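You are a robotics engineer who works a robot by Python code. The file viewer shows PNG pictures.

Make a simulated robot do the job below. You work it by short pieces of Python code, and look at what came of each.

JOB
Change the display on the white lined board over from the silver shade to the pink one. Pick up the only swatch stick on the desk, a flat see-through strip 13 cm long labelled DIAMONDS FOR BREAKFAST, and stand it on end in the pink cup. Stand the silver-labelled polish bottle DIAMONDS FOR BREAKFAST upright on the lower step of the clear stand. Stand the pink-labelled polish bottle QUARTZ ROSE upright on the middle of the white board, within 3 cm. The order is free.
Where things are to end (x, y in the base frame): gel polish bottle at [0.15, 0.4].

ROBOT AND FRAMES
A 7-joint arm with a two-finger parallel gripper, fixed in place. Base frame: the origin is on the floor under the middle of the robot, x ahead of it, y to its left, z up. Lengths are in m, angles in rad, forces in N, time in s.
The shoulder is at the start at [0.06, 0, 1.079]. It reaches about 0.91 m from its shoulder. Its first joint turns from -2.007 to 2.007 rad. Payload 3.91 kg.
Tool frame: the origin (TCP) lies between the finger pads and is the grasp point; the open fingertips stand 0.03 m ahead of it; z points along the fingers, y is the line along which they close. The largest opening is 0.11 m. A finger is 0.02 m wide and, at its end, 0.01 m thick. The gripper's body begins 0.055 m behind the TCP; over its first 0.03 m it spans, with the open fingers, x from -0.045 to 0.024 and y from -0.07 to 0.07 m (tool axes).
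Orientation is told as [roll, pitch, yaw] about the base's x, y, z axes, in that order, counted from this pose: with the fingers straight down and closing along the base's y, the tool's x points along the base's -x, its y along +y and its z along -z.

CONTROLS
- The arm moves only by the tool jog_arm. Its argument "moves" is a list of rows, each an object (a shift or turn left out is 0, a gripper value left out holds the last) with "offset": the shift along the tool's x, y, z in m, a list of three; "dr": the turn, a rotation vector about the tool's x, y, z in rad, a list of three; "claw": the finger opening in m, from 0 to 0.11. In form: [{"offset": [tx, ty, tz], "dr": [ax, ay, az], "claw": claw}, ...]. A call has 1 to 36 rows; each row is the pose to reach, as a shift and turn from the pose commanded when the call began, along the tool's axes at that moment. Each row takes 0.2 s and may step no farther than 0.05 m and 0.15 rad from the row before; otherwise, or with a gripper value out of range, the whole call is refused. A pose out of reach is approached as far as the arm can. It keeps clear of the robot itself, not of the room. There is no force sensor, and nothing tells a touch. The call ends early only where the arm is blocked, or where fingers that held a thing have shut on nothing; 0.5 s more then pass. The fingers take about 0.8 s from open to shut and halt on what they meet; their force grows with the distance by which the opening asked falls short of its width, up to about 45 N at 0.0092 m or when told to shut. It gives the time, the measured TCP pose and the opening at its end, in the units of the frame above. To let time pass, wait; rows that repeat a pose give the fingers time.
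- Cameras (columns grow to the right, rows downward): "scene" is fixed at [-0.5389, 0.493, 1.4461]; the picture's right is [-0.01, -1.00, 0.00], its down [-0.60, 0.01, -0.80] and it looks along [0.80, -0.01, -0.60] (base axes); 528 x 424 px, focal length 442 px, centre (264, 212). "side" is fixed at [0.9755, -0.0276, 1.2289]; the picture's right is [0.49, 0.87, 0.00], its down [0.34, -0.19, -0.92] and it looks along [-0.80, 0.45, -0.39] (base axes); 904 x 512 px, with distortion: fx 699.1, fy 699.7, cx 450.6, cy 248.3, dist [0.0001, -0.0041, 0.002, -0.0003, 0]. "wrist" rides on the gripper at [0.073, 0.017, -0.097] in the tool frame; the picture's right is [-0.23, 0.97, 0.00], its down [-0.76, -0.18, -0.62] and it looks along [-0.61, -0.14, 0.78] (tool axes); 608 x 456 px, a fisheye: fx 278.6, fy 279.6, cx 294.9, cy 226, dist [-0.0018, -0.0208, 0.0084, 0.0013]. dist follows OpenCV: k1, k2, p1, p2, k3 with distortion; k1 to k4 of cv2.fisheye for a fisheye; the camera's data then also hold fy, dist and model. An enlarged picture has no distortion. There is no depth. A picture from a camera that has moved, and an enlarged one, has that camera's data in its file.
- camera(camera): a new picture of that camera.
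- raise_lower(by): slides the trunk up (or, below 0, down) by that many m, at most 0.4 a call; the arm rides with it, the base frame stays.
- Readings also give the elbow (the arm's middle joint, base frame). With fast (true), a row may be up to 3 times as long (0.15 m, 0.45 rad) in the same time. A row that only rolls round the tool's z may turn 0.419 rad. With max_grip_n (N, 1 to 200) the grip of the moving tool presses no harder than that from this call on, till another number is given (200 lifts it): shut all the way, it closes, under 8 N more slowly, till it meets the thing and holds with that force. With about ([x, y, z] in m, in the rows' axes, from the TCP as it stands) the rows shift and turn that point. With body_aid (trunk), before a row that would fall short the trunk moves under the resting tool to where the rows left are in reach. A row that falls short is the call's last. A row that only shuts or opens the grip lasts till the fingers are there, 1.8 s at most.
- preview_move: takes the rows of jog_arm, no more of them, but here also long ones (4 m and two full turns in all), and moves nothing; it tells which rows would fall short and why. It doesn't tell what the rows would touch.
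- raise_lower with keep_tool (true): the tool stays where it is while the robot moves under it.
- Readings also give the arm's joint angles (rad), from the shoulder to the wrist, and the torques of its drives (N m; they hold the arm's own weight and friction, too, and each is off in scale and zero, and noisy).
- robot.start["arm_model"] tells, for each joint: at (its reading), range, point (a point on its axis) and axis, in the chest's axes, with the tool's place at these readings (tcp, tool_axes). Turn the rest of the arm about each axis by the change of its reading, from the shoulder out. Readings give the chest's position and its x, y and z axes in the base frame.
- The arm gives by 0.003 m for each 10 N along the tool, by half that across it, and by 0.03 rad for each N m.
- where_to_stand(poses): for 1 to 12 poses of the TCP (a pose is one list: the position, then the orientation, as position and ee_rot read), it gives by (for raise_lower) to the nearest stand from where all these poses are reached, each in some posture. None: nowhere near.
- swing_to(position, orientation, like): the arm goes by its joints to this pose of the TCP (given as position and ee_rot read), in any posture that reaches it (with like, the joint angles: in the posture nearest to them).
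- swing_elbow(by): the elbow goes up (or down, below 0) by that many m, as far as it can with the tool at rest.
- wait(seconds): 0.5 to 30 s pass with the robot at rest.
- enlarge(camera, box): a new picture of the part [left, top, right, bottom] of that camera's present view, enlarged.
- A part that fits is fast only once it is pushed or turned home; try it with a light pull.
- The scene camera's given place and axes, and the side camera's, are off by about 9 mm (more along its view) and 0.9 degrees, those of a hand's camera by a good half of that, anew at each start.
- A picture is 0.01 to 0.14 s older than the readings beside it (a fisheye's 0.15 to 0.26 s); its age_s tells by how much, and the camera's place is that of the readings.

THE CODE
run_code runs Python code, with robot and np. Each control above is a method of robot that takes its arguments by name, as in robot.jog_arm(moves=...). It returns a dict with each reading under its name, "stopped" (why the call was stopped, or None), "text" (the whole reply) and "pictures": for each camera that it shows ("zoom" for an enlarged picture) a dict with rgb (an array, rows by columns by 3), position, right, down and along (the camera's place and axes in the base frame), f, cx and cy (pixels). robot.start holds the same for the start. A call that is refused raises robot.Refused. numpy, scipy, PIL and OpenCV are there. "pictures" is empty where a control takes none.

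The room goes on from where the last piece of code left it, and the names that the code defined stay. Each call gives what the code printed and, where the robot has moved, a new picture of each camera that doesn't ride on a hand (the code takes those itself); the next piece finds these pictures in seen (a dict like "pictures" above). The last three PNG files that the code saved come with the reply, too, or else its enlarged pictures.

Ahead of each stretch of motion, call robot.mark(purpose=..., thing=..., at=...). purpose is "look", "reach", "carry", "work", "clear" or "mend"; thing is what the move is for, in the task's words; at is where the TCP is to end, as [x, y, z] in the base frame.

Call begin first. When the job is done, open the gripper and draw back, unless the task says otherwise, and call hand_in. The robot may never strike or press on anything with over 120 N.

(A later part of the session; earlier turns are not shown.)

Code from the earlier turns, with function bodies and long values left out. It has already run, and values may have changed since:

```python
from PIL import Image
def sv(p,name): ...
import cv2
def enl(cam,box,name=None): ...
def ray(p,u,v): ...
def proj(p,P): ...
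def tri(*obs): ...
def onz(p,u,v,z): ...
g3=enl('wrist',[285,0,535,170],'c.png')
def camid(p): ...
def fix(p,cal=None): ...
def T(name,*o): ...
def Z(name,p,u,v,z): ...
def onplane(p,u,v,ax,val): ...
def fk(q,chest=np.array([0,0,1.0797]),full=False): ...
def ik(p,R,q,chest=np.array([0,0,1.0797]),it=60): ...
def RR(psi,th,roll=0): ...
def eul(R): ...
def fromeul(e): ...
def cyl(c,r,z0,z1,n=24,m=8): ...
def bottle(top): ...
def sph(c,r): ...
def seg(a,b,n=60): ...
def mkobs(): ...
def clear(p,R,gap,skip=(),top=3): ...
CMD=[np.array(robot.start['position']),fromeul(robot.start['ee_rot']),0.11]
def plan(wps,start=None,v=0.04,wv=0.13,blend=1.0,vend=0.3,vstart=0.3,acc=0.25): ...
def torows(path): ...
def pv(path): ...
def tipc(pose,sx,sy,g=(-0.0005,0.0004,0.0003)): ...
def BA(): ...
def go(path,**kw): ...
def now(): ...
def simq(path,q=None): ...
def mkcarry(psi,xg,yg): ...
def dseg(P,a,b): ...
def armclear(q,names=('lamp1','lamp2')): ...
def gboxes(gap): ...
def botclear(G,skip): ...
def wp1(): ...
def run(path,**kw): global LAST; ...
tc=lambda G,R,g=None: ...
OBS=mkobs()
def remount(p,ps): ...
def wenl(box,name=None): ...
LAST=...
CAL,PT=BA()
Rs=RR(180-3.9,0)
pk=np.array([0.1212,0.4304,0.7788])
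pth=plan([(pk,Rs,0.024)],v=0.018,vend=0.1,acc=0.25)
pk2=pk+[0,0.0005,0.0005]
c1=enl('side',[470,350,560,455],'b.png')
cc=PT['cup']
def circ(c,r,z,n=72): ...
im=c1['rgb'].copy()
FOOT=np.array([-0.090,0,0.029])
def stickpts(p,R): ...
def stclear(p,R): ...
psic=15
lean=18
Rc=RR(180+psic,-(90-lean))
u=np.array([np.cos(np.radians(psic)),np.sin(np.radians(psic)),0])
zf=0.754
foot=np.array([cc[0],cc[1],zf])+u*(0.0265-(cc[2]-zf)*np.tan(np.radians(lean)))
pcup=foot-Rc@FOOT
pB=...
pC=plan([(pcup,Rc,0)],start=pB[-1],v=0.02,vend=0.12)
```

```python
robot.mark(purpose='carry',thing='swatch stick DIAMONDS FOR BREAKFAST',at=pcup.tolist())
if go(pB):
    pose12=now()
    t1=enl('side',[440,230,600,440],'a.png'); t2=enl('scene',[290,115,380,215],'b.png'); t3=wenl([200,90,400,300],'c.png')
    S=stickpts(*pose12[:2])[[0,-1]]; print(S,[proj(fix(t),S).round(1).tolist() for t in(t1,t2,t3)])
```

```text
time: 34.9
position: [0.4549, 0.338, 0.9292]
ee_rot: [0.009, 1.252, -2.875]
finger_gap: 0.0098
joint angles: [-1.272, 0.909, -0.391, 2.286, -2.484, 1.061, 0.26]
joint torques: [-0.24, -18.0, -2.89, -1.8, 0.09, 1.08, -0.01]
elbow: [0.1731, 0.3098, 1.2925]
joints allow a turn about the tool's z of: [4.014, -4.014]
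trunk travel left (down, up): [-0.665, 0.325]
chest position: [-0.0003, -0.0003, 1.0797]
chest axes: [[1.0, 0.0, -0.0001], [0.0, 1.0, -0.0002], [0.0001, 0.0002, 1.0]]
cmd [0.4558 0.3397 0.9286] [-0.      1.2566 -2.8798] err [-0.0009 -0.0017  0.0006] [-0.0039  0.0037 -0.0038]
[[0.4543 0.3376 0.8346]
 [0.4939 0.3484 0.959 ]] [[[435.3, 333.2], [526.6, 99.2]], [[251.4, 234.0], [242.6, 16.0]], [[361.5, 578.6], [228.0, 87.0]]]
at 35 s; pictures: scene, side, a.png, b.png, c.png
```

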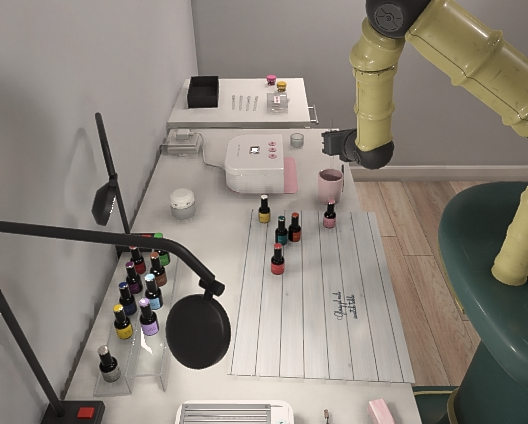

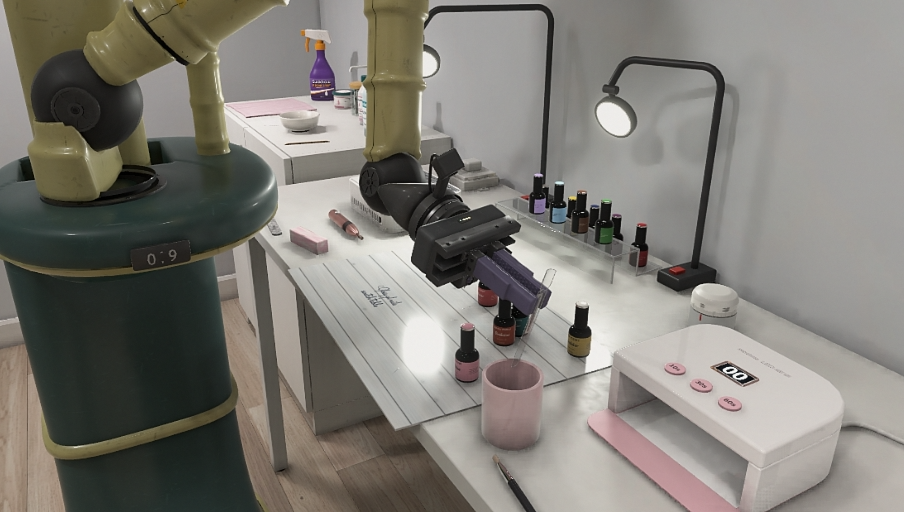

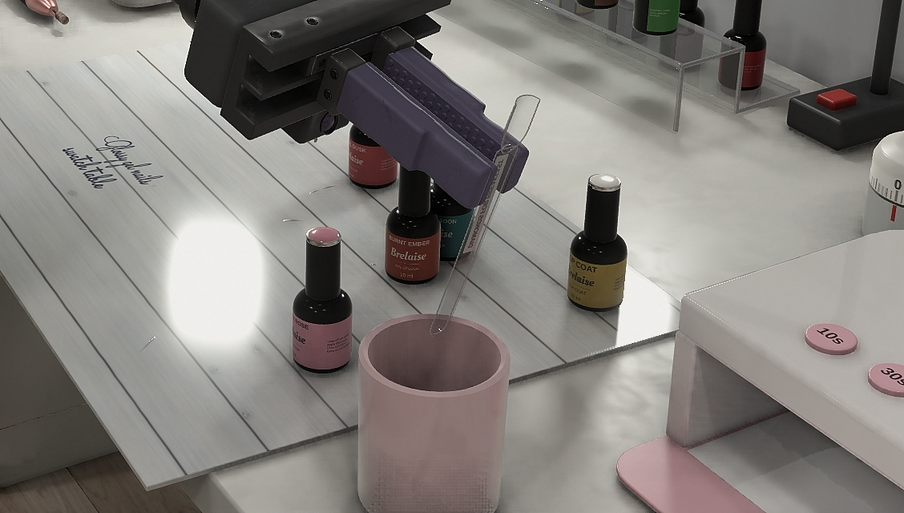

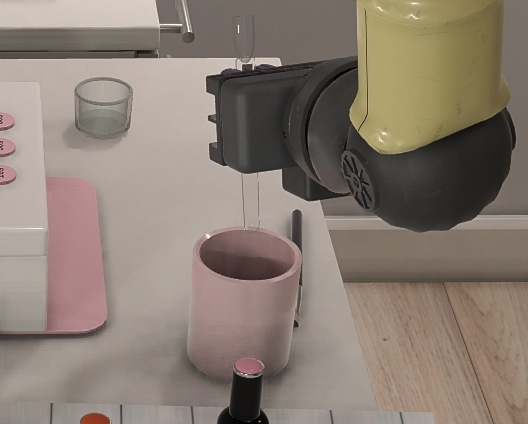

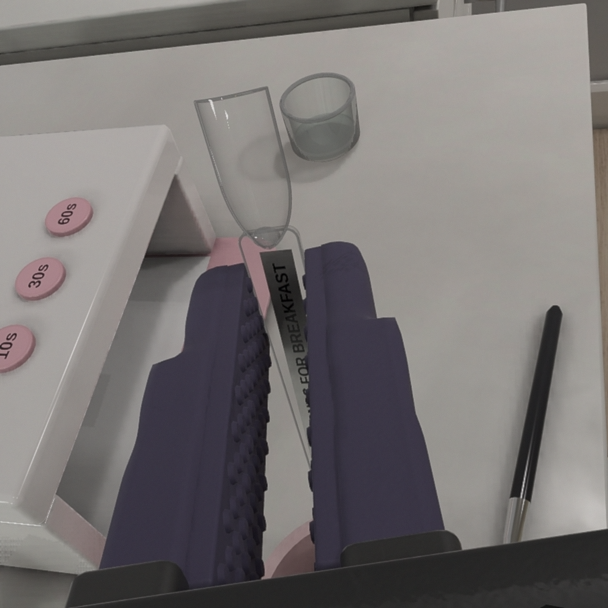

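```python
pcup2=pcup+[-0.0003,0.001,-0.0005]
pC=plan([(pcup2,Rc,0)],v=0.022,vend=0.1); print(clear(pcup2,Rc,0.03))
if go(pC):
    pose13=now()
    t1=enl('side',[440,280,600,450],'a.png'); t2=enl('scene',[290,135,380,235],'b.png'); t3=wenl([200,90,400,300],'c.png')
    S=stickpts(*pose13[:2])[[0,-1]]; print(S,[proj(fix(t),S).round(1).tolist() for t in(t1,t2,t3)])
```

```text
[(0.0076, 'cup', 'fingL'), (0.0191, 'pink', 'box'), (0.0752, 'uv', 'fingR')]
time: 36.8
position: [0.4554, 0.3404, 0.8485]
ee_rot: [0.009, 1.252, -2.875]
finger_gap: 0.0098
joint angles: [-1.251, 1.136, -0.342, 2.185, -2.449, 1.148, 0.351]
joint torques: [0.27, -19.48, -3.24, -0.74, 0.09, 1.03, -0.01]
elbow: [0.1892, 0.3473, 1.2116]
joints allow a turn about the tool's z of: [3.84, -4.363]
trunk travel left (down, up): [-0.665, 0.325]
chest position: [-0.0004, -0.0005, 1.0803]
chest axes: [[1.0, 0.0, -0.0001], [0.0, 1.0, -0.0001], [0.0001, 0.0001, 1.0]]
cmd [0.4555 0.3407 0.8481] [ 0.      1.2566 -2.8798] err [-0.0001 -0.0003  0.0004] [-0.0039  0.0037 -0.0038]
[[0.4548 0.34   0.7539]
 [0.4944 0.3508 0.8783]] [[[429.7, 449.5], [537.2, 193.5]], [[236.9, 258.2], [228.0, 53.5]], [[361.5, 578.6], [228.0, 87.0]]]
at 37 s; pictures: scene, side, a.png, b.png, c.png
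```

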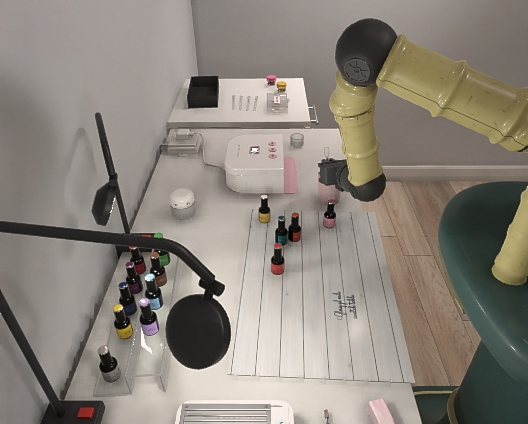

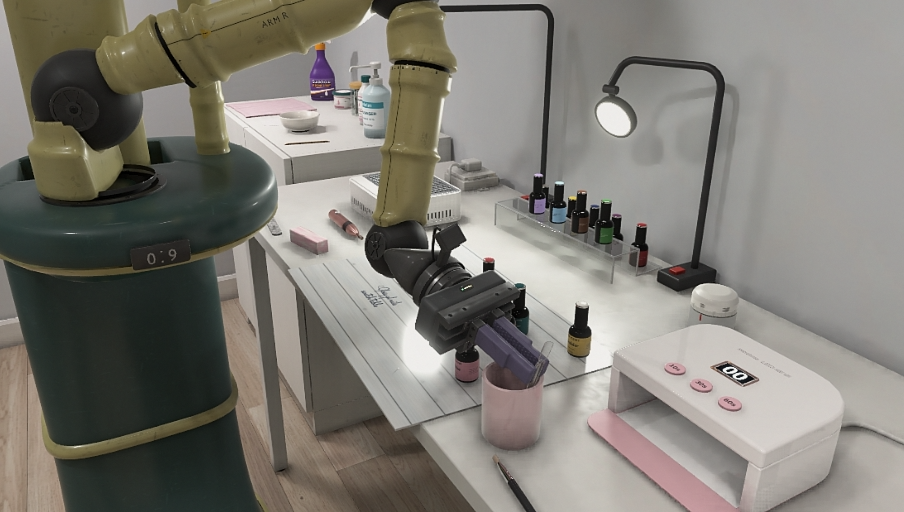

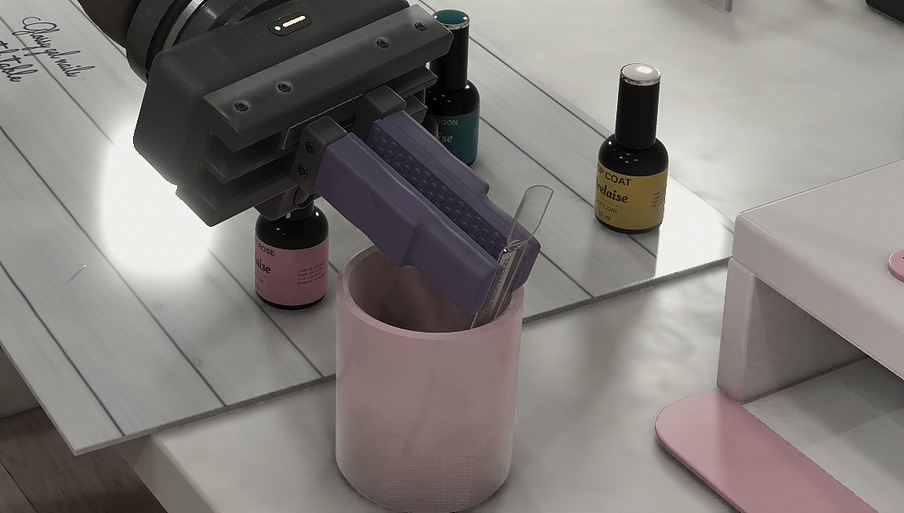

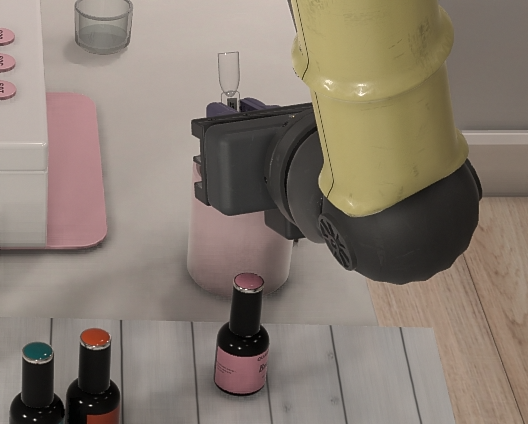

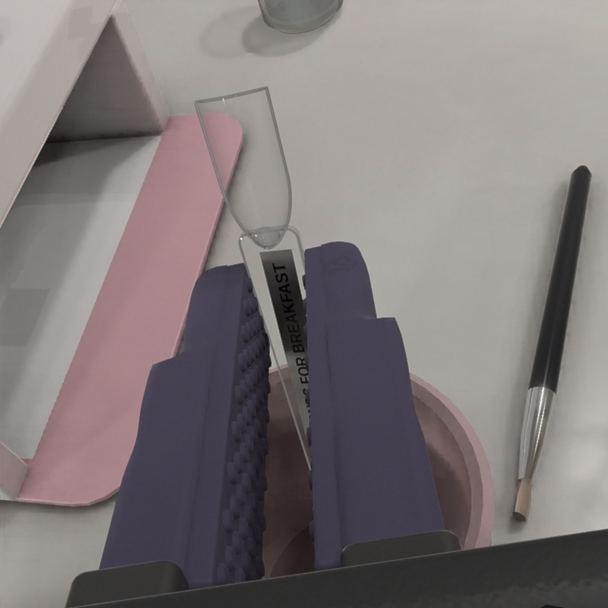

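```python
OBS['stick']=stickpts(*pose13[:2])
Rk=RR(185,0); ppk=np.array([PT['pink'][0],PT['pink'][1],0.8235]); pmid=np.array([0.151,0.400,0.8235])
g=0.026
pD=plan([(CMD[0]-0.022*Rc[:,2]+[0,0,0.012],Rc,g),(np.array([0.385,0.342,0.895]),RR(190,-35),0.04),(ppk+[0,0,.065],Rk,0.04),(ppk+[0,0,0.04],Rk,0.04)],start=(CMD[0],CMD[1],g),v=0.03,wv=0.13,blend=0.8,vstart=0.2,vend=0.25)
pE=plan([(ppk,Rk,0.04)],start=pD[-1],v=0.02)
pF=plan([(ppk+[0,0,.035],Rk,0.04),(np.array([0.24,0.36,0.862]),Rk,0.04),(pmid+[0,0,.035],Rk,0.04),(pmid,Rk,0.04)],start=pE[-1],v=0.03,blend=0.7)
print(len(pD),len(pE),len(pF)); pv(pD+pE+pF)
for (p,R,gg),q in zip(pD+pE+pF,simq(pD+pE+pF)): print(q.round(2),clear(p,R,gg,top=2))
```

```text
15 5 12
every row is in reach
[-1.26  1.13 -0.34  2.2  -2.45  1.16  0.36  0.  ] [(0.0113, 'cup', 'fingL'), (0.0132, 'stick', 'fingL')]
[-1.27  1.1  -0.34  2.23 -2.44  1.16  0.36  0.  ] [(0.0195, 'cup', 'fingL'), (0.0198, 'stick', 'fingL')]
[-1.28  1.03 -0.32  2.27 -2.45  1.09  0.33  0.  ] [(0.0276, 'cup', 'fingR'), (0.0318, 'pink', 'box')]
[-1.27  0.95 -0.31  2.29 -2.45  0.95  0.28  0.  ] [(0.0303, 'cup', 'fingR'), (0.0401, 'stick', 'fingL')]
[-1.26  0.87 -0.3   2.29 -2.44  0.79  0.22  0.  ] [(0.0328, 'cup', 'fingL'), (0.0495, 'stick', 'fingL')]
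[-1.26  0.81 -0.31  2.27 -2.41  0.61  0.15  0.  ] [(0.0361, 'cup', 'fingL'), (0.0595, 'stick', 'fingL')]
[-1.27  0.76 -0.33  2.25 -2.34  0.43  0.07  0.  ] [(0.0417, 'cup', 'fingL'), (0.0691, 'pink', 'fingR')]
[-1.31  0.73 -0.4   2.21 -2.26  0.23 -0.02  0.  ] [(0.0491, 'cup', 'fingL'), (0.0612, 'pink', 'fingR')]
[-1.37  0.73 -0.51  2.18 -2.19  0.03 -0.07  0.  ] [(0.0517, 'pink', 'fingR'), (0.0538, 'cup', 'fingL')]
[-1.44  0.76 -0.62  2.13 -2.17 -0.19 -0.07  0.  ] [(0.0439, 'pink', 'fingR'), (0.0568, 'cup', 'fingL')]
[-1.46  0.79 -0.68  2.09 -2.2  -0.37 -0.03  0.  ] [(0.0391, 'pink', 'fingR'), (0.063, 'cup', 'fingL')]
[-1.44  0.8  -0.7   2.04 -2.24 -0.53  0.01  0.  ] [(0.0376, 'pink', 'fingR'), (0.0717, 'cup', 'fingL')]
[-1.41  0.82 -0.69  2.01 -2.25 -0.62  0.03  0.  ] [(0.0337, 'pink', 'fingR'), (0.0689, 'ember', 'fingR')]
[-1.39  0.85 -0.66  2.   -2.23 -0.62  0.02  0.  ] [(0.0211, 'pink', 'fingR'), (0.0623, 'ember', 'fingR')]
[-1.38  0.86 -0.65  2.   -2.22 -0.61  0.01  0.  ] [(0.0154, 'pink', 'fingR'), (0.0605, 'ember', 'fingR')]
[-1.37  0.87 -0.64  2.   -2.21 -0.6  -0.    0.  ] [(0.0122, 'pink', 'fingR'), (0.0598, 'ember', 'fingR')]
[-1.36  0.88 -0.62  1.99 -2.19 -0.58 -0.02  0.  ] [(0.0102, 'pink', 'fingR'), (0.0592, 'ember', 'fingR2')]
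[-1.34  0.91 -0.59  1.99 -2.16 -0.56 -0.04  0.  ] [(0.0102, 'pink', 'fingR'), (0.0548, 'ember', 'fingR2')]
[-1.33  0.92 -0.57  1.99 -2.14 -0.54 -0.05  0.  ] [(0.0102, 'pink', 'fingR'), (0.0533, 'ember', 'fingR2')]
[-1.32  0.93 -0.56  1.99 -2.14 -0.53 -0.06  0.  ] [(0.0082, 'pink', 'fingR'), (0.0531, 'ember', 'fingR')]
[-1.34  0.92 -0.58  1.99 -2.15 -0.55 -0.05  0.  ] [(0.0102, 'pink', 'fingR'), (0.0537, 'ember', 'fingR2')]
[-1.36  0.89 -0.61  1.99 -2.18 -0.57 -0.02  0.  ] [(0.0103, 'pink', 'fingR'), (0.0572, 'ember', 'fingR2')]
[-1.4   0.86 -0.63  2.03 -2.19 -0.58  0.01  0.  ] [(0.0123, 'pink', 'fingL'), (0.0516, 'ember', 'fingR')]
[-1.46  0.83 -0.62  2.08 -2.18 -0.55  0.03  0.  ] [(0.0277, 'pink', 'fingL'), (0.0449, 'ember', 'fingR')]
[-1.51  0.81 -0.61  2.12 -2.16 -0.52  0.06  0.  ] [(0.0431, 'ember', 'fingR'), (0.0517, 'pink', 'fingL')]
[-1.57  0.8  -0.6   2.15 -2.14 -0.5   0.1   0.  ] [(0.0517, 'ember', 'fingR'), (0.0728, 'teal', 'fingR')]
[-1.64  0.8  -0.6   2.15 -2.14 -0.5   0.16  0.  ] [(0.0643, 'ember', 'fingR'), (0.0744, 'coral', 'fingR')]
[-1.71  0.8  -0.6   2.15 -2.13 -0.5   0.23  0.  ] [(0.0594, 'coral', 'fingR'), (0.0826, 'ember', 'fingR')]
[-1.77  0.81 -0.61  2.14 -2.13 -0.51  0.3   0.  ] [(0.0471, 'coral', 'fingR'), (0.1008, 'teal', 'fingR')]
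[-1.79  0.84 -0.58  2.12 -2.1  -0.49  0.31  0.  ] [(0.0433, 'coral', 'fingR2'), (0.1084, 'teal', 'fingR')]
[-1.76  0.87 -0.54  2.12 -2.07 -0.46  0.28  0.  ] [(0.0379, 'coral', 'fingR2'), (0.1015, 'ember', 'cam')]
[-1.75  0.88 -0.52  2.12 -2.04 -0.44  0.26  0.  ] [(0.0372, 'coral', 'fingR2'), (0.094, 'ember', 'cam')]
at 37 s; pictures: scene, side
```

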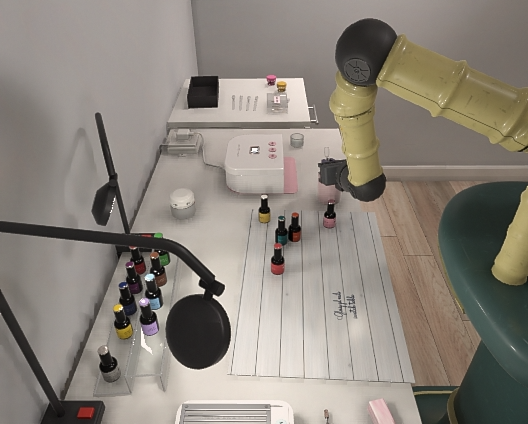

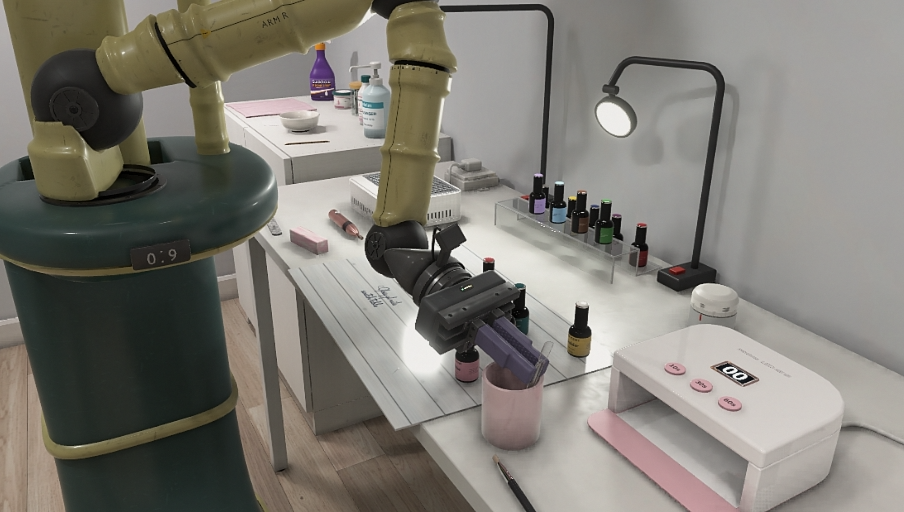

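```python
robot.mark(purpose='clear',thing='swatch stick DIAMONDS FOR BREAKFAST',at=CMD[0].tolist())
run([(CMD[0],CMD[1],0.014),(CMD[0],CMD[1],0.026)])
t1=enl('side',[440,280,600,450],'a.png'); t3=wenl([200,90,400,300],'b.png')
```

```text
time: 37.4
position: [0.4564, 0.3426, 0.8485]
ee_rot: [0.016, 1.261, -2.865]
finger_gap: 0.0262
joint angles: [-1.251, 1.143, -0.342, 2.185, -2.452, 1.159, 0.354]
joint torques: [-0.31, -19.74, -3.47, -0.55, 0.22, 1.03, -0.08]
elbow: [0.1875, 0.3449, 1.2081]
joints allow a turn about the tool's z of: [3.84, -4.363]
trunk travel left (down, up): [-0.665, 0.325]
chest position: [-0.0004, -0.0003, 1.0803]
chest axes: [[1.0, 0.0, -0.0001], [0.0, 1.0, -0.0003], [0.0001, 0.0003, 1.0]]
cmd [0.4555 0.3407 0.8481] [ 0.      1.2566 -2.8798] err [0.0009 0.0019 0.0004] [-0.0036 -0.0055 -0.0004]
at 37 s; pictures: scene, side, a.png, b.png
```

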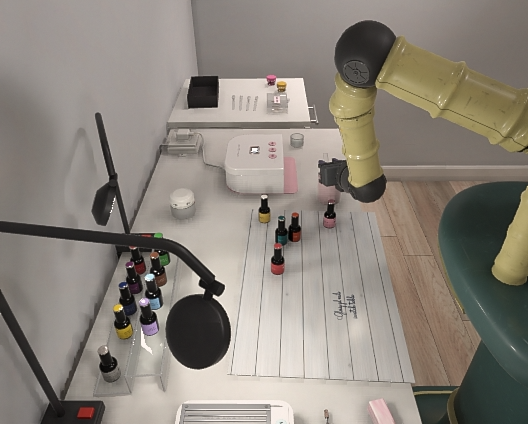

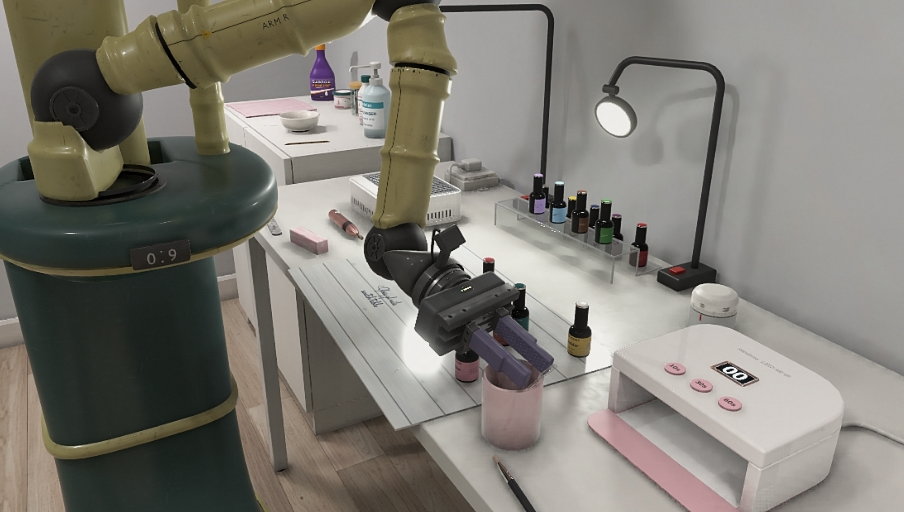

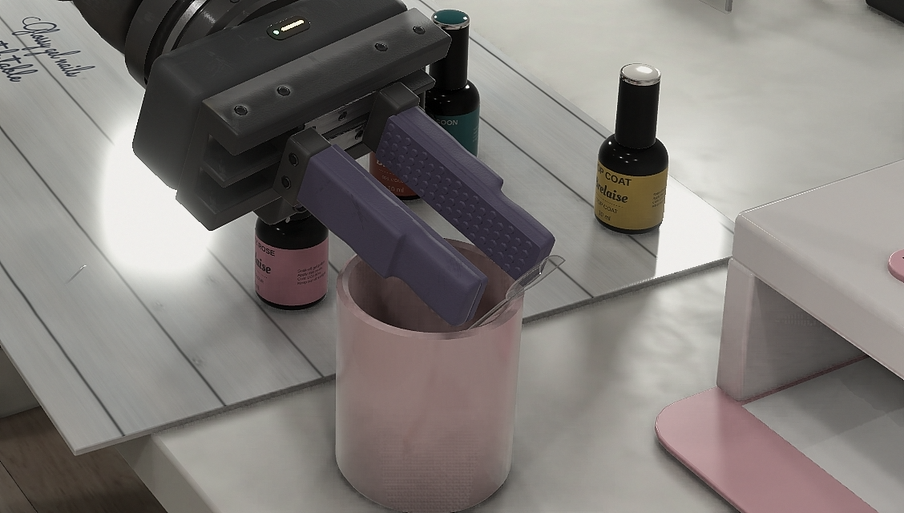

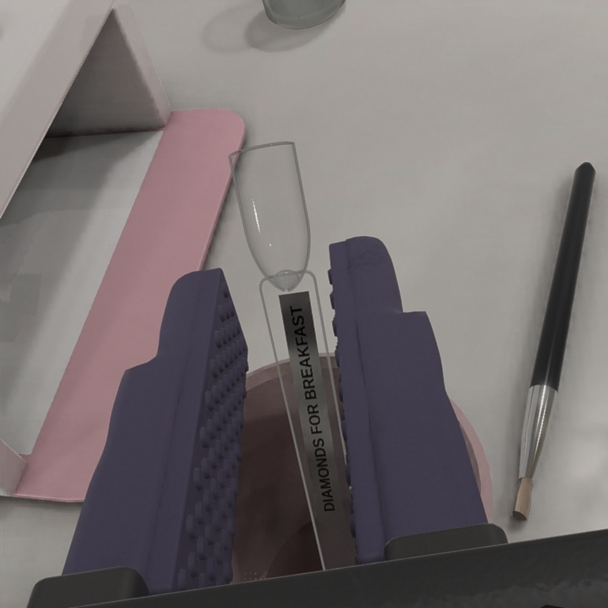

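```python
LAST=robot.wait(seconds=0.5)
t1=enl('side',[475,335,585,415],'a.png'); t2=enl('scene',[300,135,360,195],'b.png'); t3=wenl([200,90,400,300],'c.png')
```

```text
at 38 s; pictures: scene, side, a.png, b.png, c.png
```

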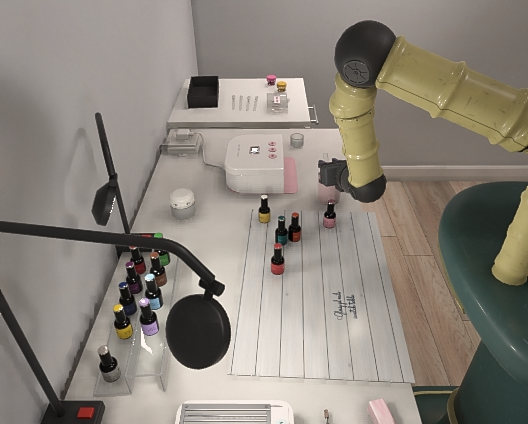

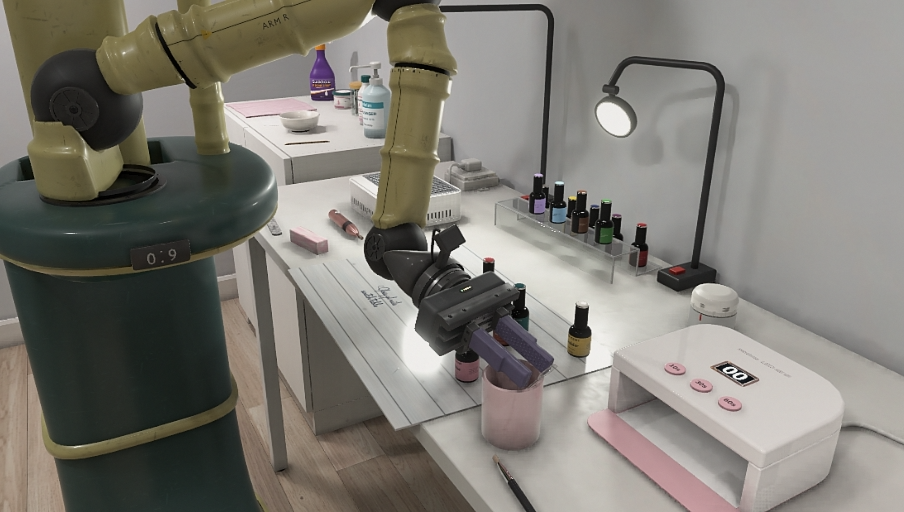

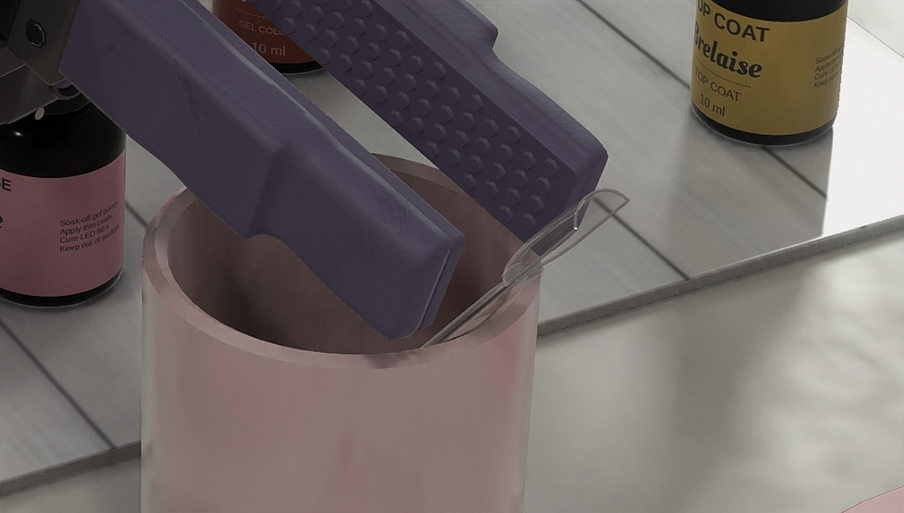

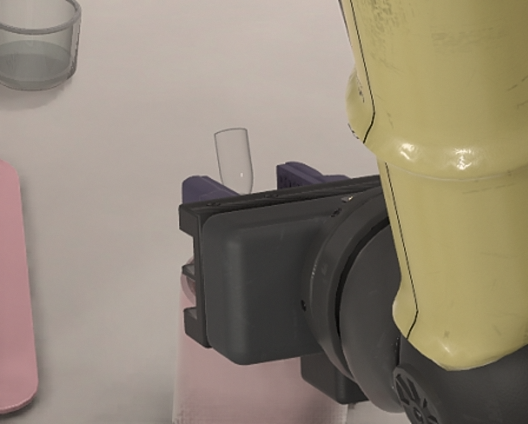

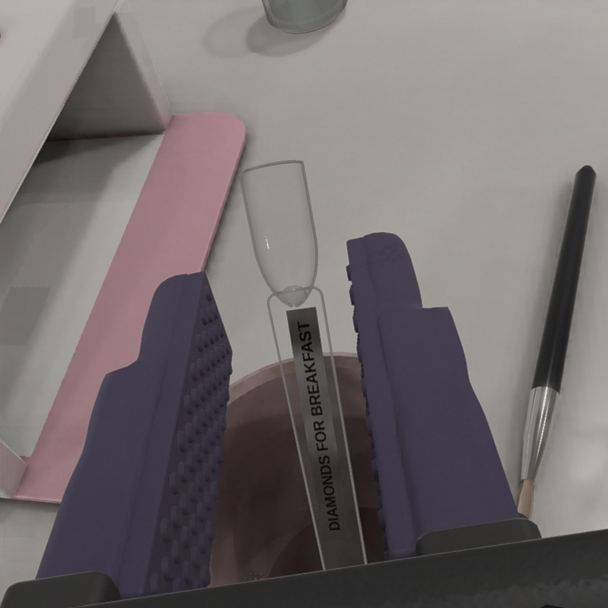

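```python
a=T('tip +y corner',(t1,628,201),(t2,214,135),(t3,239,174)); b=T('tip -y corner',(t1,576,228),(t2,246,130),(t3,302,162))
n=T('neck',(t1,521,266),(t3,294,296))
tip=(a+b)/2
o,d=ray(fix(t3),345,566)
best=[]
for s in np.linspace(0.12,0.25,400):
    X=o+d*s; v=(X-n)/np.linalg.norm(X-n); ft=n+0.104*v
    rimpt=n+v*(cc[2]-n[2])/v[2]
    best.append((abs(np.linalg.norm(rimpt[:2]-[0.450,0.3395])-0.028),np.degrees(np.arccos(-v[2])),ft))
print(min(best,key=lambda x:x[0])); v=tip-n; print(np.degrees(np.arccos(v[2]/np.linalg.norm(v))), np.degrees(np.arccos((tip[2]-0.752)/0.131)))
```

```text
tip +y corner [0.5019 0.3584 0.8551] [0.0006 0.0007 0.0011]
tip -y corner [0.5047 0.3461 0.8553] [0.0005 0.0007 0.0009]
neck [0.4869 0.3495 0.8366] [0.0002 0.0002]
(np.float64(2.1510480929888554e-05), np.float64(34.08514451977572), array([0.4299, 0.3371, 0.7505]))
41.977096814865355 38.01647837789912
at 38 s; pictures: none, as the robot has not moved
```

```python
OBS['stick']=seg([0.427,0.336,0.752],tip)
robot.mark(purpose='reach',thing='pink-labelled polish bottle QUARTZ ROSE',at=ppk.tolist())
pD=plan([(CMD[0]-0.022*Rc[:,2]+[0,0,0.012],Rc,0.026),(np.array([0.385,0.342,0.895]),RR(190,-35),0.042),(ppk+[0,0,.065],Rk,0.042),(ppk,Rk,0.042)],v=0.026,wv=0.13,blend=0.8,vstart=0.2,vend=0.15)
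if go(pD,max_grip_n=200):
    ps=now(); u1=wenl([220,100,400,290],'a.png'); u2=enl('side',[400,290,560,400],'b.png'); u3=enl('scene',[295,175,365,240],'c.png')
    print((PT['pink']-ps[0])@ps[1],proj(fix(u1),PT['pink']))
```

```text
time: 41.5
position: [0.3353, 0.3511, 0.8228]
ee_rot: [0.0, -0.001, -3.058]
finger_gap: 0.0421
joint angles: [-1.302, 0.92, -0.534, 1.988, -2.169, -0.513, -0.033]
joint torques: [0.23, -20.01, -3.58, -2.24, -0.19, 0.02, -0.09]
elbow: [0.1628, 0.3119, 1.291]
joints allow a turn about the tool's z of: [3.316, -3.491]
trunk travel left (down, up): [-0.665, 0.325]
chest position: [-0.0004, -0.0004, 1.0802]
chest axes: [[1.0, 0.0, -0.0001], [0.0, 1.0, -0.0002], [0.0001, 0.0002, 1.0]]
cmd [0.3343 0.3517 0.8235] [ 0.      0.     -3.0543] err [ 0.001  -0.0006 -0.0007] [-0.0001  0.001  -0.0037]
[-0.0009 -0.0007  0.001 ] [[244.799  396.7137]]
at 42 s; pictures: scene, side, a.png, b.png, c.png
```

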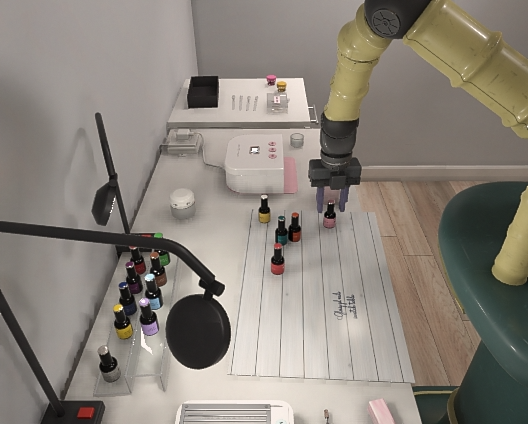

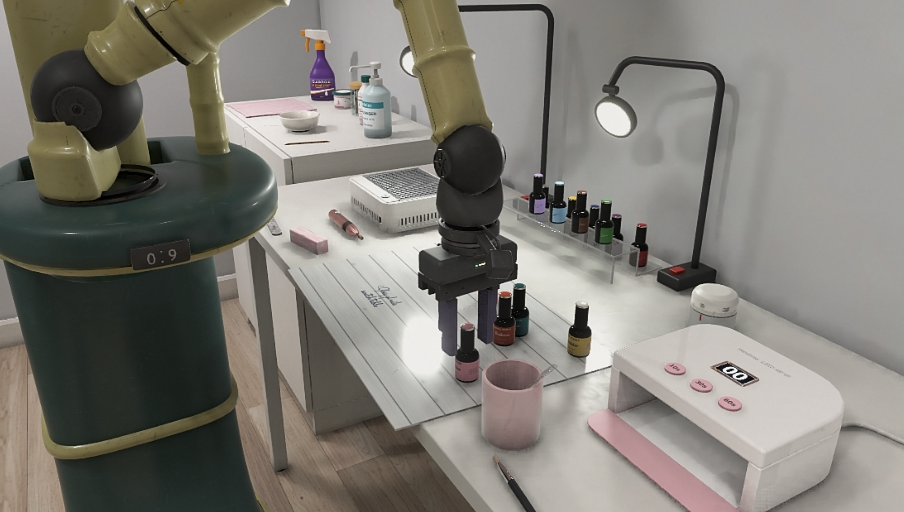

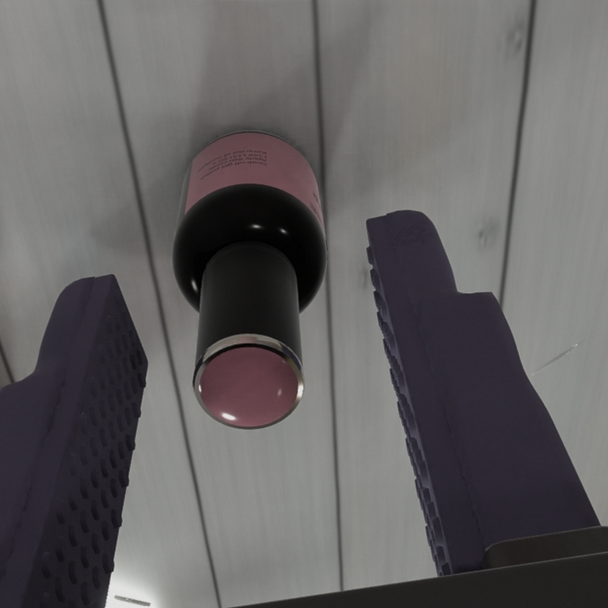

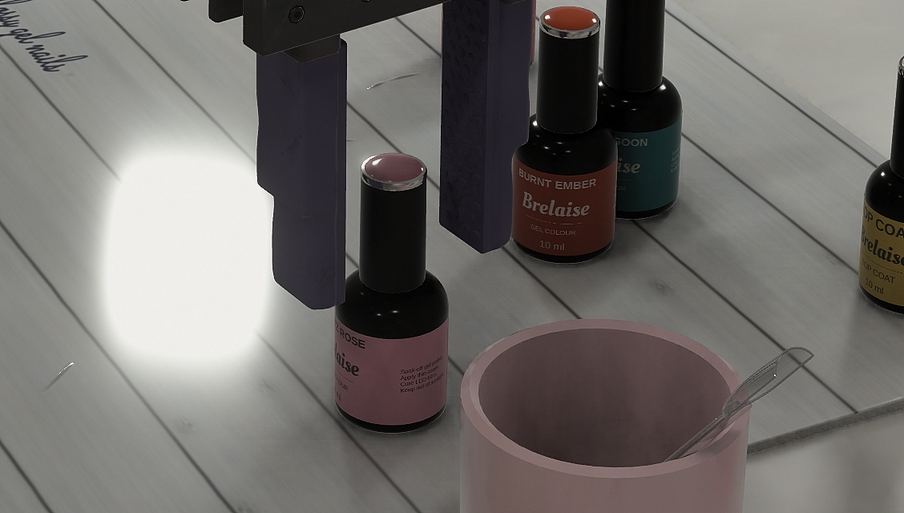

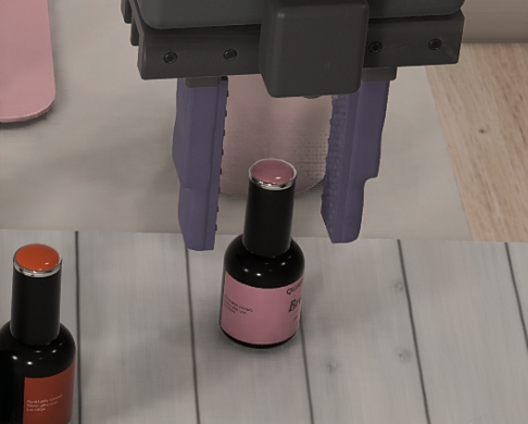

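```python
run([(CMD[0],CMD[1],0.0)])
zg=LAST['position'][2]
if 0.013<LAST['finger_gap']<0.02:
    pmid=np.array([0.150,0.400,0.8230])
    robot.mark(purpose='carry',thing='pink-labelled polish bottle QUARTZ ROSE',at=pmid.tolist())
    pF=plan([(ppk+[0,0,.03],Rk,0),(np.array([0.24,0.368,0.858]),Rk,0),(pmid+[0,0,.03],Rk,0),(pmid,Rk,0)],v=0.028,blend=0.7,vstart=0.12,vend=0.08,acc=0.2)
    print(len(pF),min(botclear(p-[0,0,.012],['pink']) for p,R,g in pF))
    if go(pF):
        ps=now(); u1=wenl([220,100,400,290],'a.png'); u2=enl('side',[360,240,520,345],'b.png'); u3=enl('scene',[270,225,360,305],'c.png')
        print(zg,ps[0])
```

```text
time: 42.3
position: [0.3355, 0.3506, 0.8226]
ee_rot: [0.0, -0.002, -3.056]
finger_gap: 0.0166
joint angles: [-1.302, 0.92, -0.532, 1.99, -2.168, -0.511, -0.035]
joint torques: [0.29, -19.61, -3.46, -2.24, -0.27, -0.04, -0.08]
elbow: [0.1651, 0.3127, 1.2916]
joints allow a turn about the tool's z of: [3.316, -3.491]
trunk travel left (down, up): [-0.665, 0.325]
chest position: [-0.0004, -0.0004, 1.0802]
chest axes: [[1.0, 0.0, -0.0001], [0.0, 1.0, -0.0001], [0.0001, 0.0001, 1.0]]
cmd [0.3343 0.3517 0.8235] [ 0.      0.     -3.0543] err [ 0.0012 -0.0011 -0.0009] [-0.0002  0.002  -0.0017]
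14 (0.0484, 'ember')
time: 45.4
position: [0.1513, 0.4007, 0.8233]
ee_rot: [-0.002, -0.001, -3.058]
finger_gap: 0.0166
joint angles: [-1.731, 0.874, -0.496, 2.117, -2.063, -0.428, 0.276]
joint torques: [0.37, -17.86, -2.63, -1.07, -0.26, -0.08, -0.07]
elbow: [0.0259, 0.3171, 1.3067]
joints allow a turn about the tool's z of: [1.047, -4.014]
trunk travel left (down, up): [-0.665, 0.325]
chest position: [-0.0004, -0.0006, 1.0802]
chest axes: [[1.0, 0.0, -0.0001], [0.0, 1.0, 0.0], [0.0001, 0.0, 1.0]]
cmd [0.15  0.4   0.823] [ 0.      0.     -3.0543] err [0.0013 0.0007 0.0003] [ 0.0019  0.0012 -0.0037]
0.8226 [0.1513 0.4007 0.8233]
at 45 s; pictures: scene, side, a.png, b.png, c.png
```

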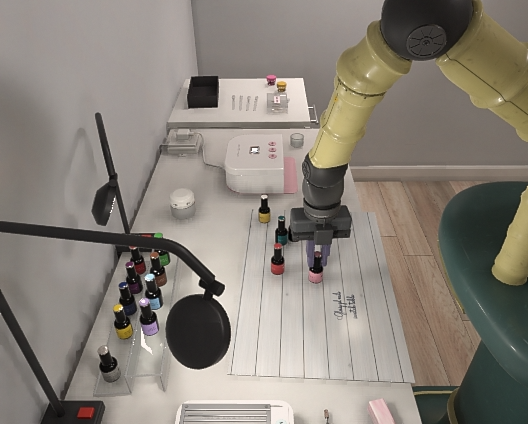

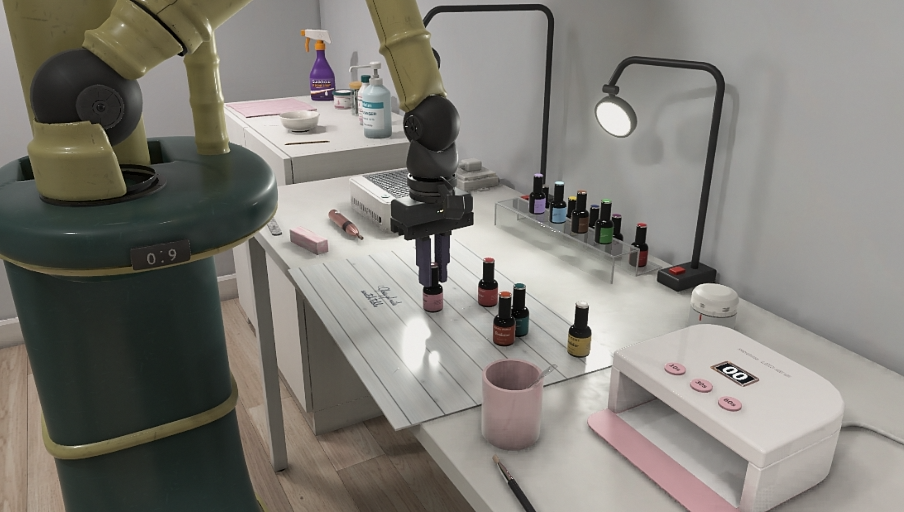

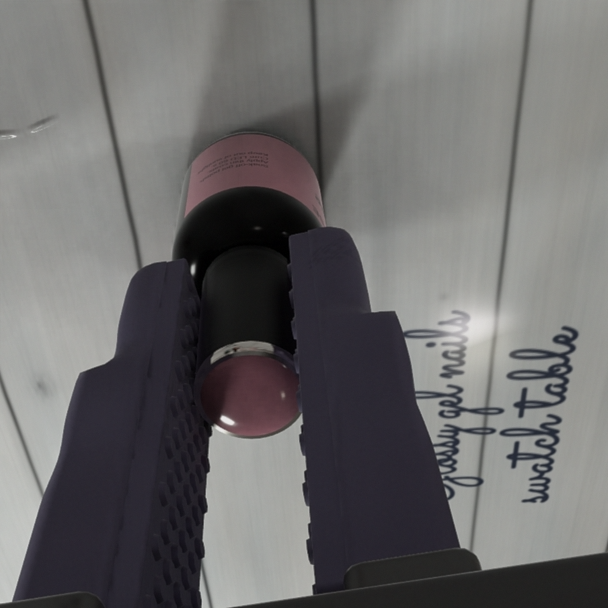

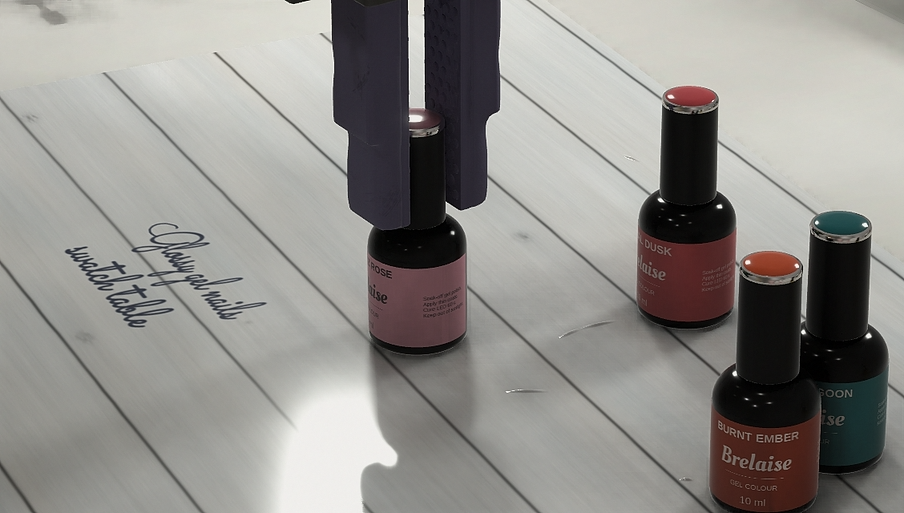

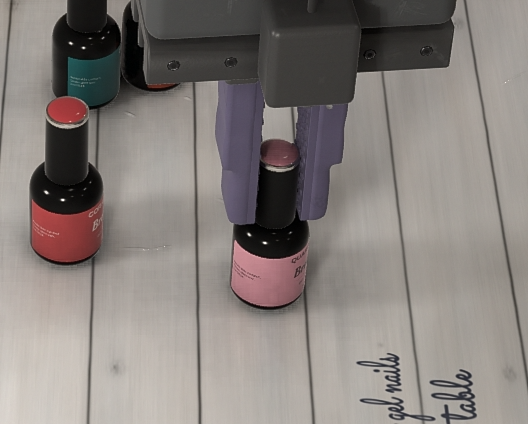

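```python
pend=CMD[0]+[0,0,0.14]
robot.mark(purpose='clear',thing='pink-labelled polish bottle QUARTZ ROSE',at=pend.tolist())
pG=[(CMD[0],CMD[1],0.036)]+plan([(pend,Rk,0.08)],start=(CMD[0],CMD[1],0.036),v=0.035,vstart=0.2)
if go(pG):
    v1=enl('side',[380,240,620,450],'a.png'); v2=enl('scene',[220,140,420,390],'b.png'); v3=enl('scene',[70,230,230,410],'c.png')
    for n in ('coral','ember','teal','topcoat','cup'): print(n,proj(fix(v1),PT[n]),proj(fix(v2),PT[n]))
    print('target',proj(fix(v1),[0.15,0.4,0.8218]),proj(fix(v2),[0.15,0.4,0.8218]))
```

```text
time: 48.1
position: [0.15, 0.4002, 0.9634]
ee_rot: [-0.004, 0.0, -3.055]
finger_gap: 0.0805
joint angles: [-1.908, 0.579, -0.733, 2.098, -2.522, -0.686, 0.674]
joint torques: [0.05, -14.88, -3.0, -4.14, -0.2, 0.03, -0.06]
elbow: [0.0062, 0.2313, 1.3897]
joints allow a turn about the tool's z of: [0.0, -3.84]
trunk travel left (down, up): [-0.665, 0.325]
chest position: [-0.0004, -0.0005, 1.0795]
chest axes: [[1.0, 0.0, -0.0001], [0.0, 1.0, 0.0], [0.0001, 0.0, 1.0]]
cmd [0.15  0.4   0.963] [ 0.      0.     -3.0543] err [-0.      0.0002  0.0004] [ 0.004   0.0003 -0.0007]
coral [[424.4966  48.2009]] [[192.5449 179.2775]]
ember [[465.2352 132.1108]] [[221.8893 126.2515]]
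teal [[499.8239 111.4175]] [[199.0329 131.8021]]
topcoat [[653.0707 155.7478]] [[169.4106  95.7536]]
cup [[480.8168 330.4904]] [[283.3235  59.667 ]]
target [[286.1297  59.808 ]] [[260.7206 192.7483]]
at 48 s; pictures: scene, side, a.png, b.png, c.png
```

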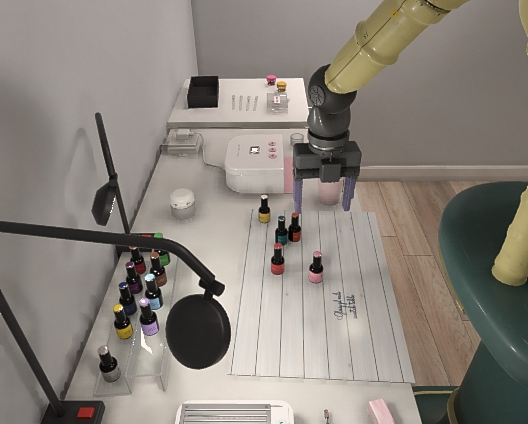

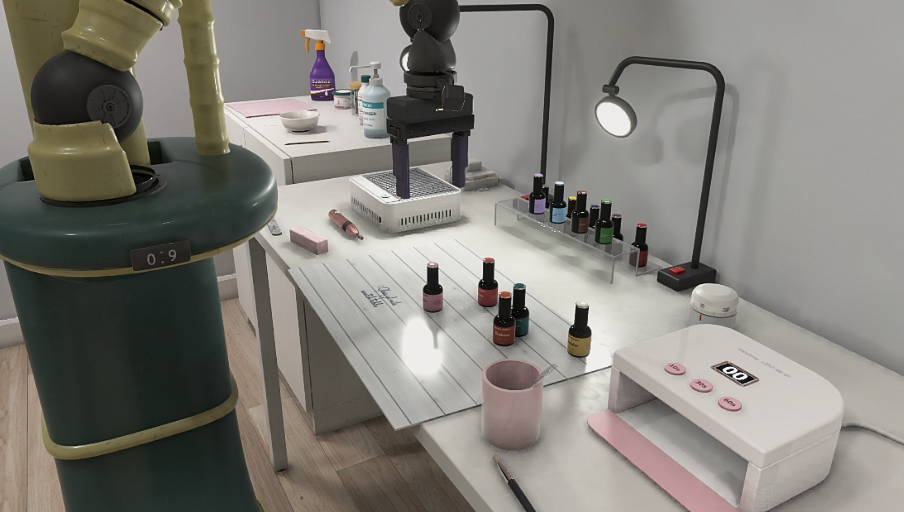

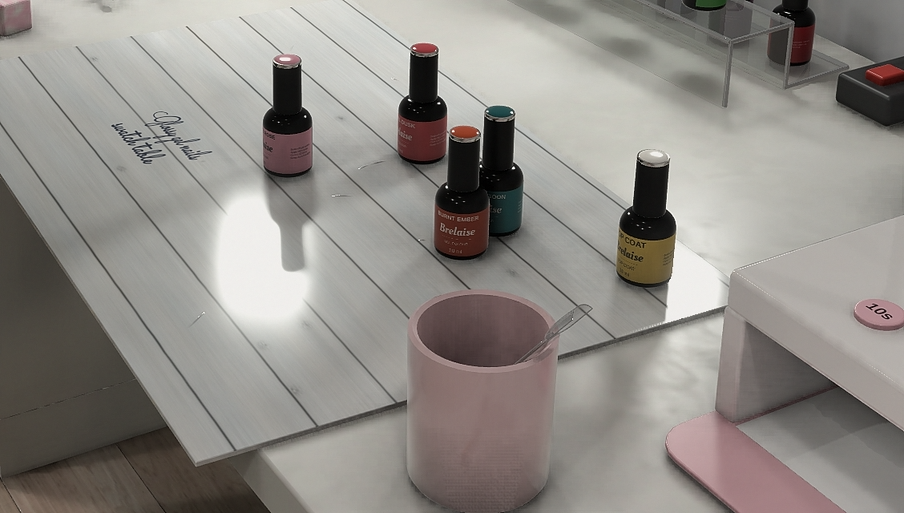

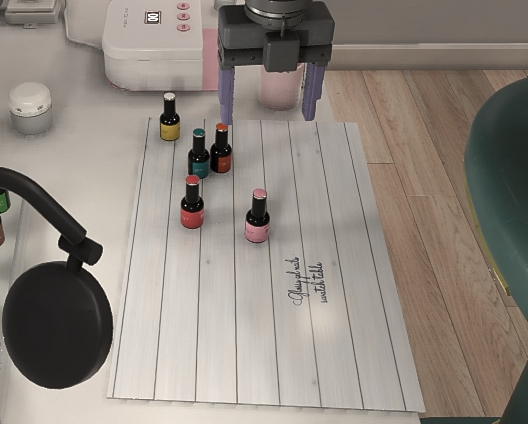

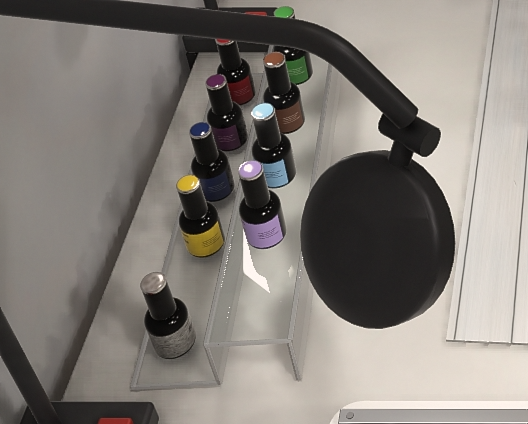

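Request:
hand_in()

```text
Handed in.
```

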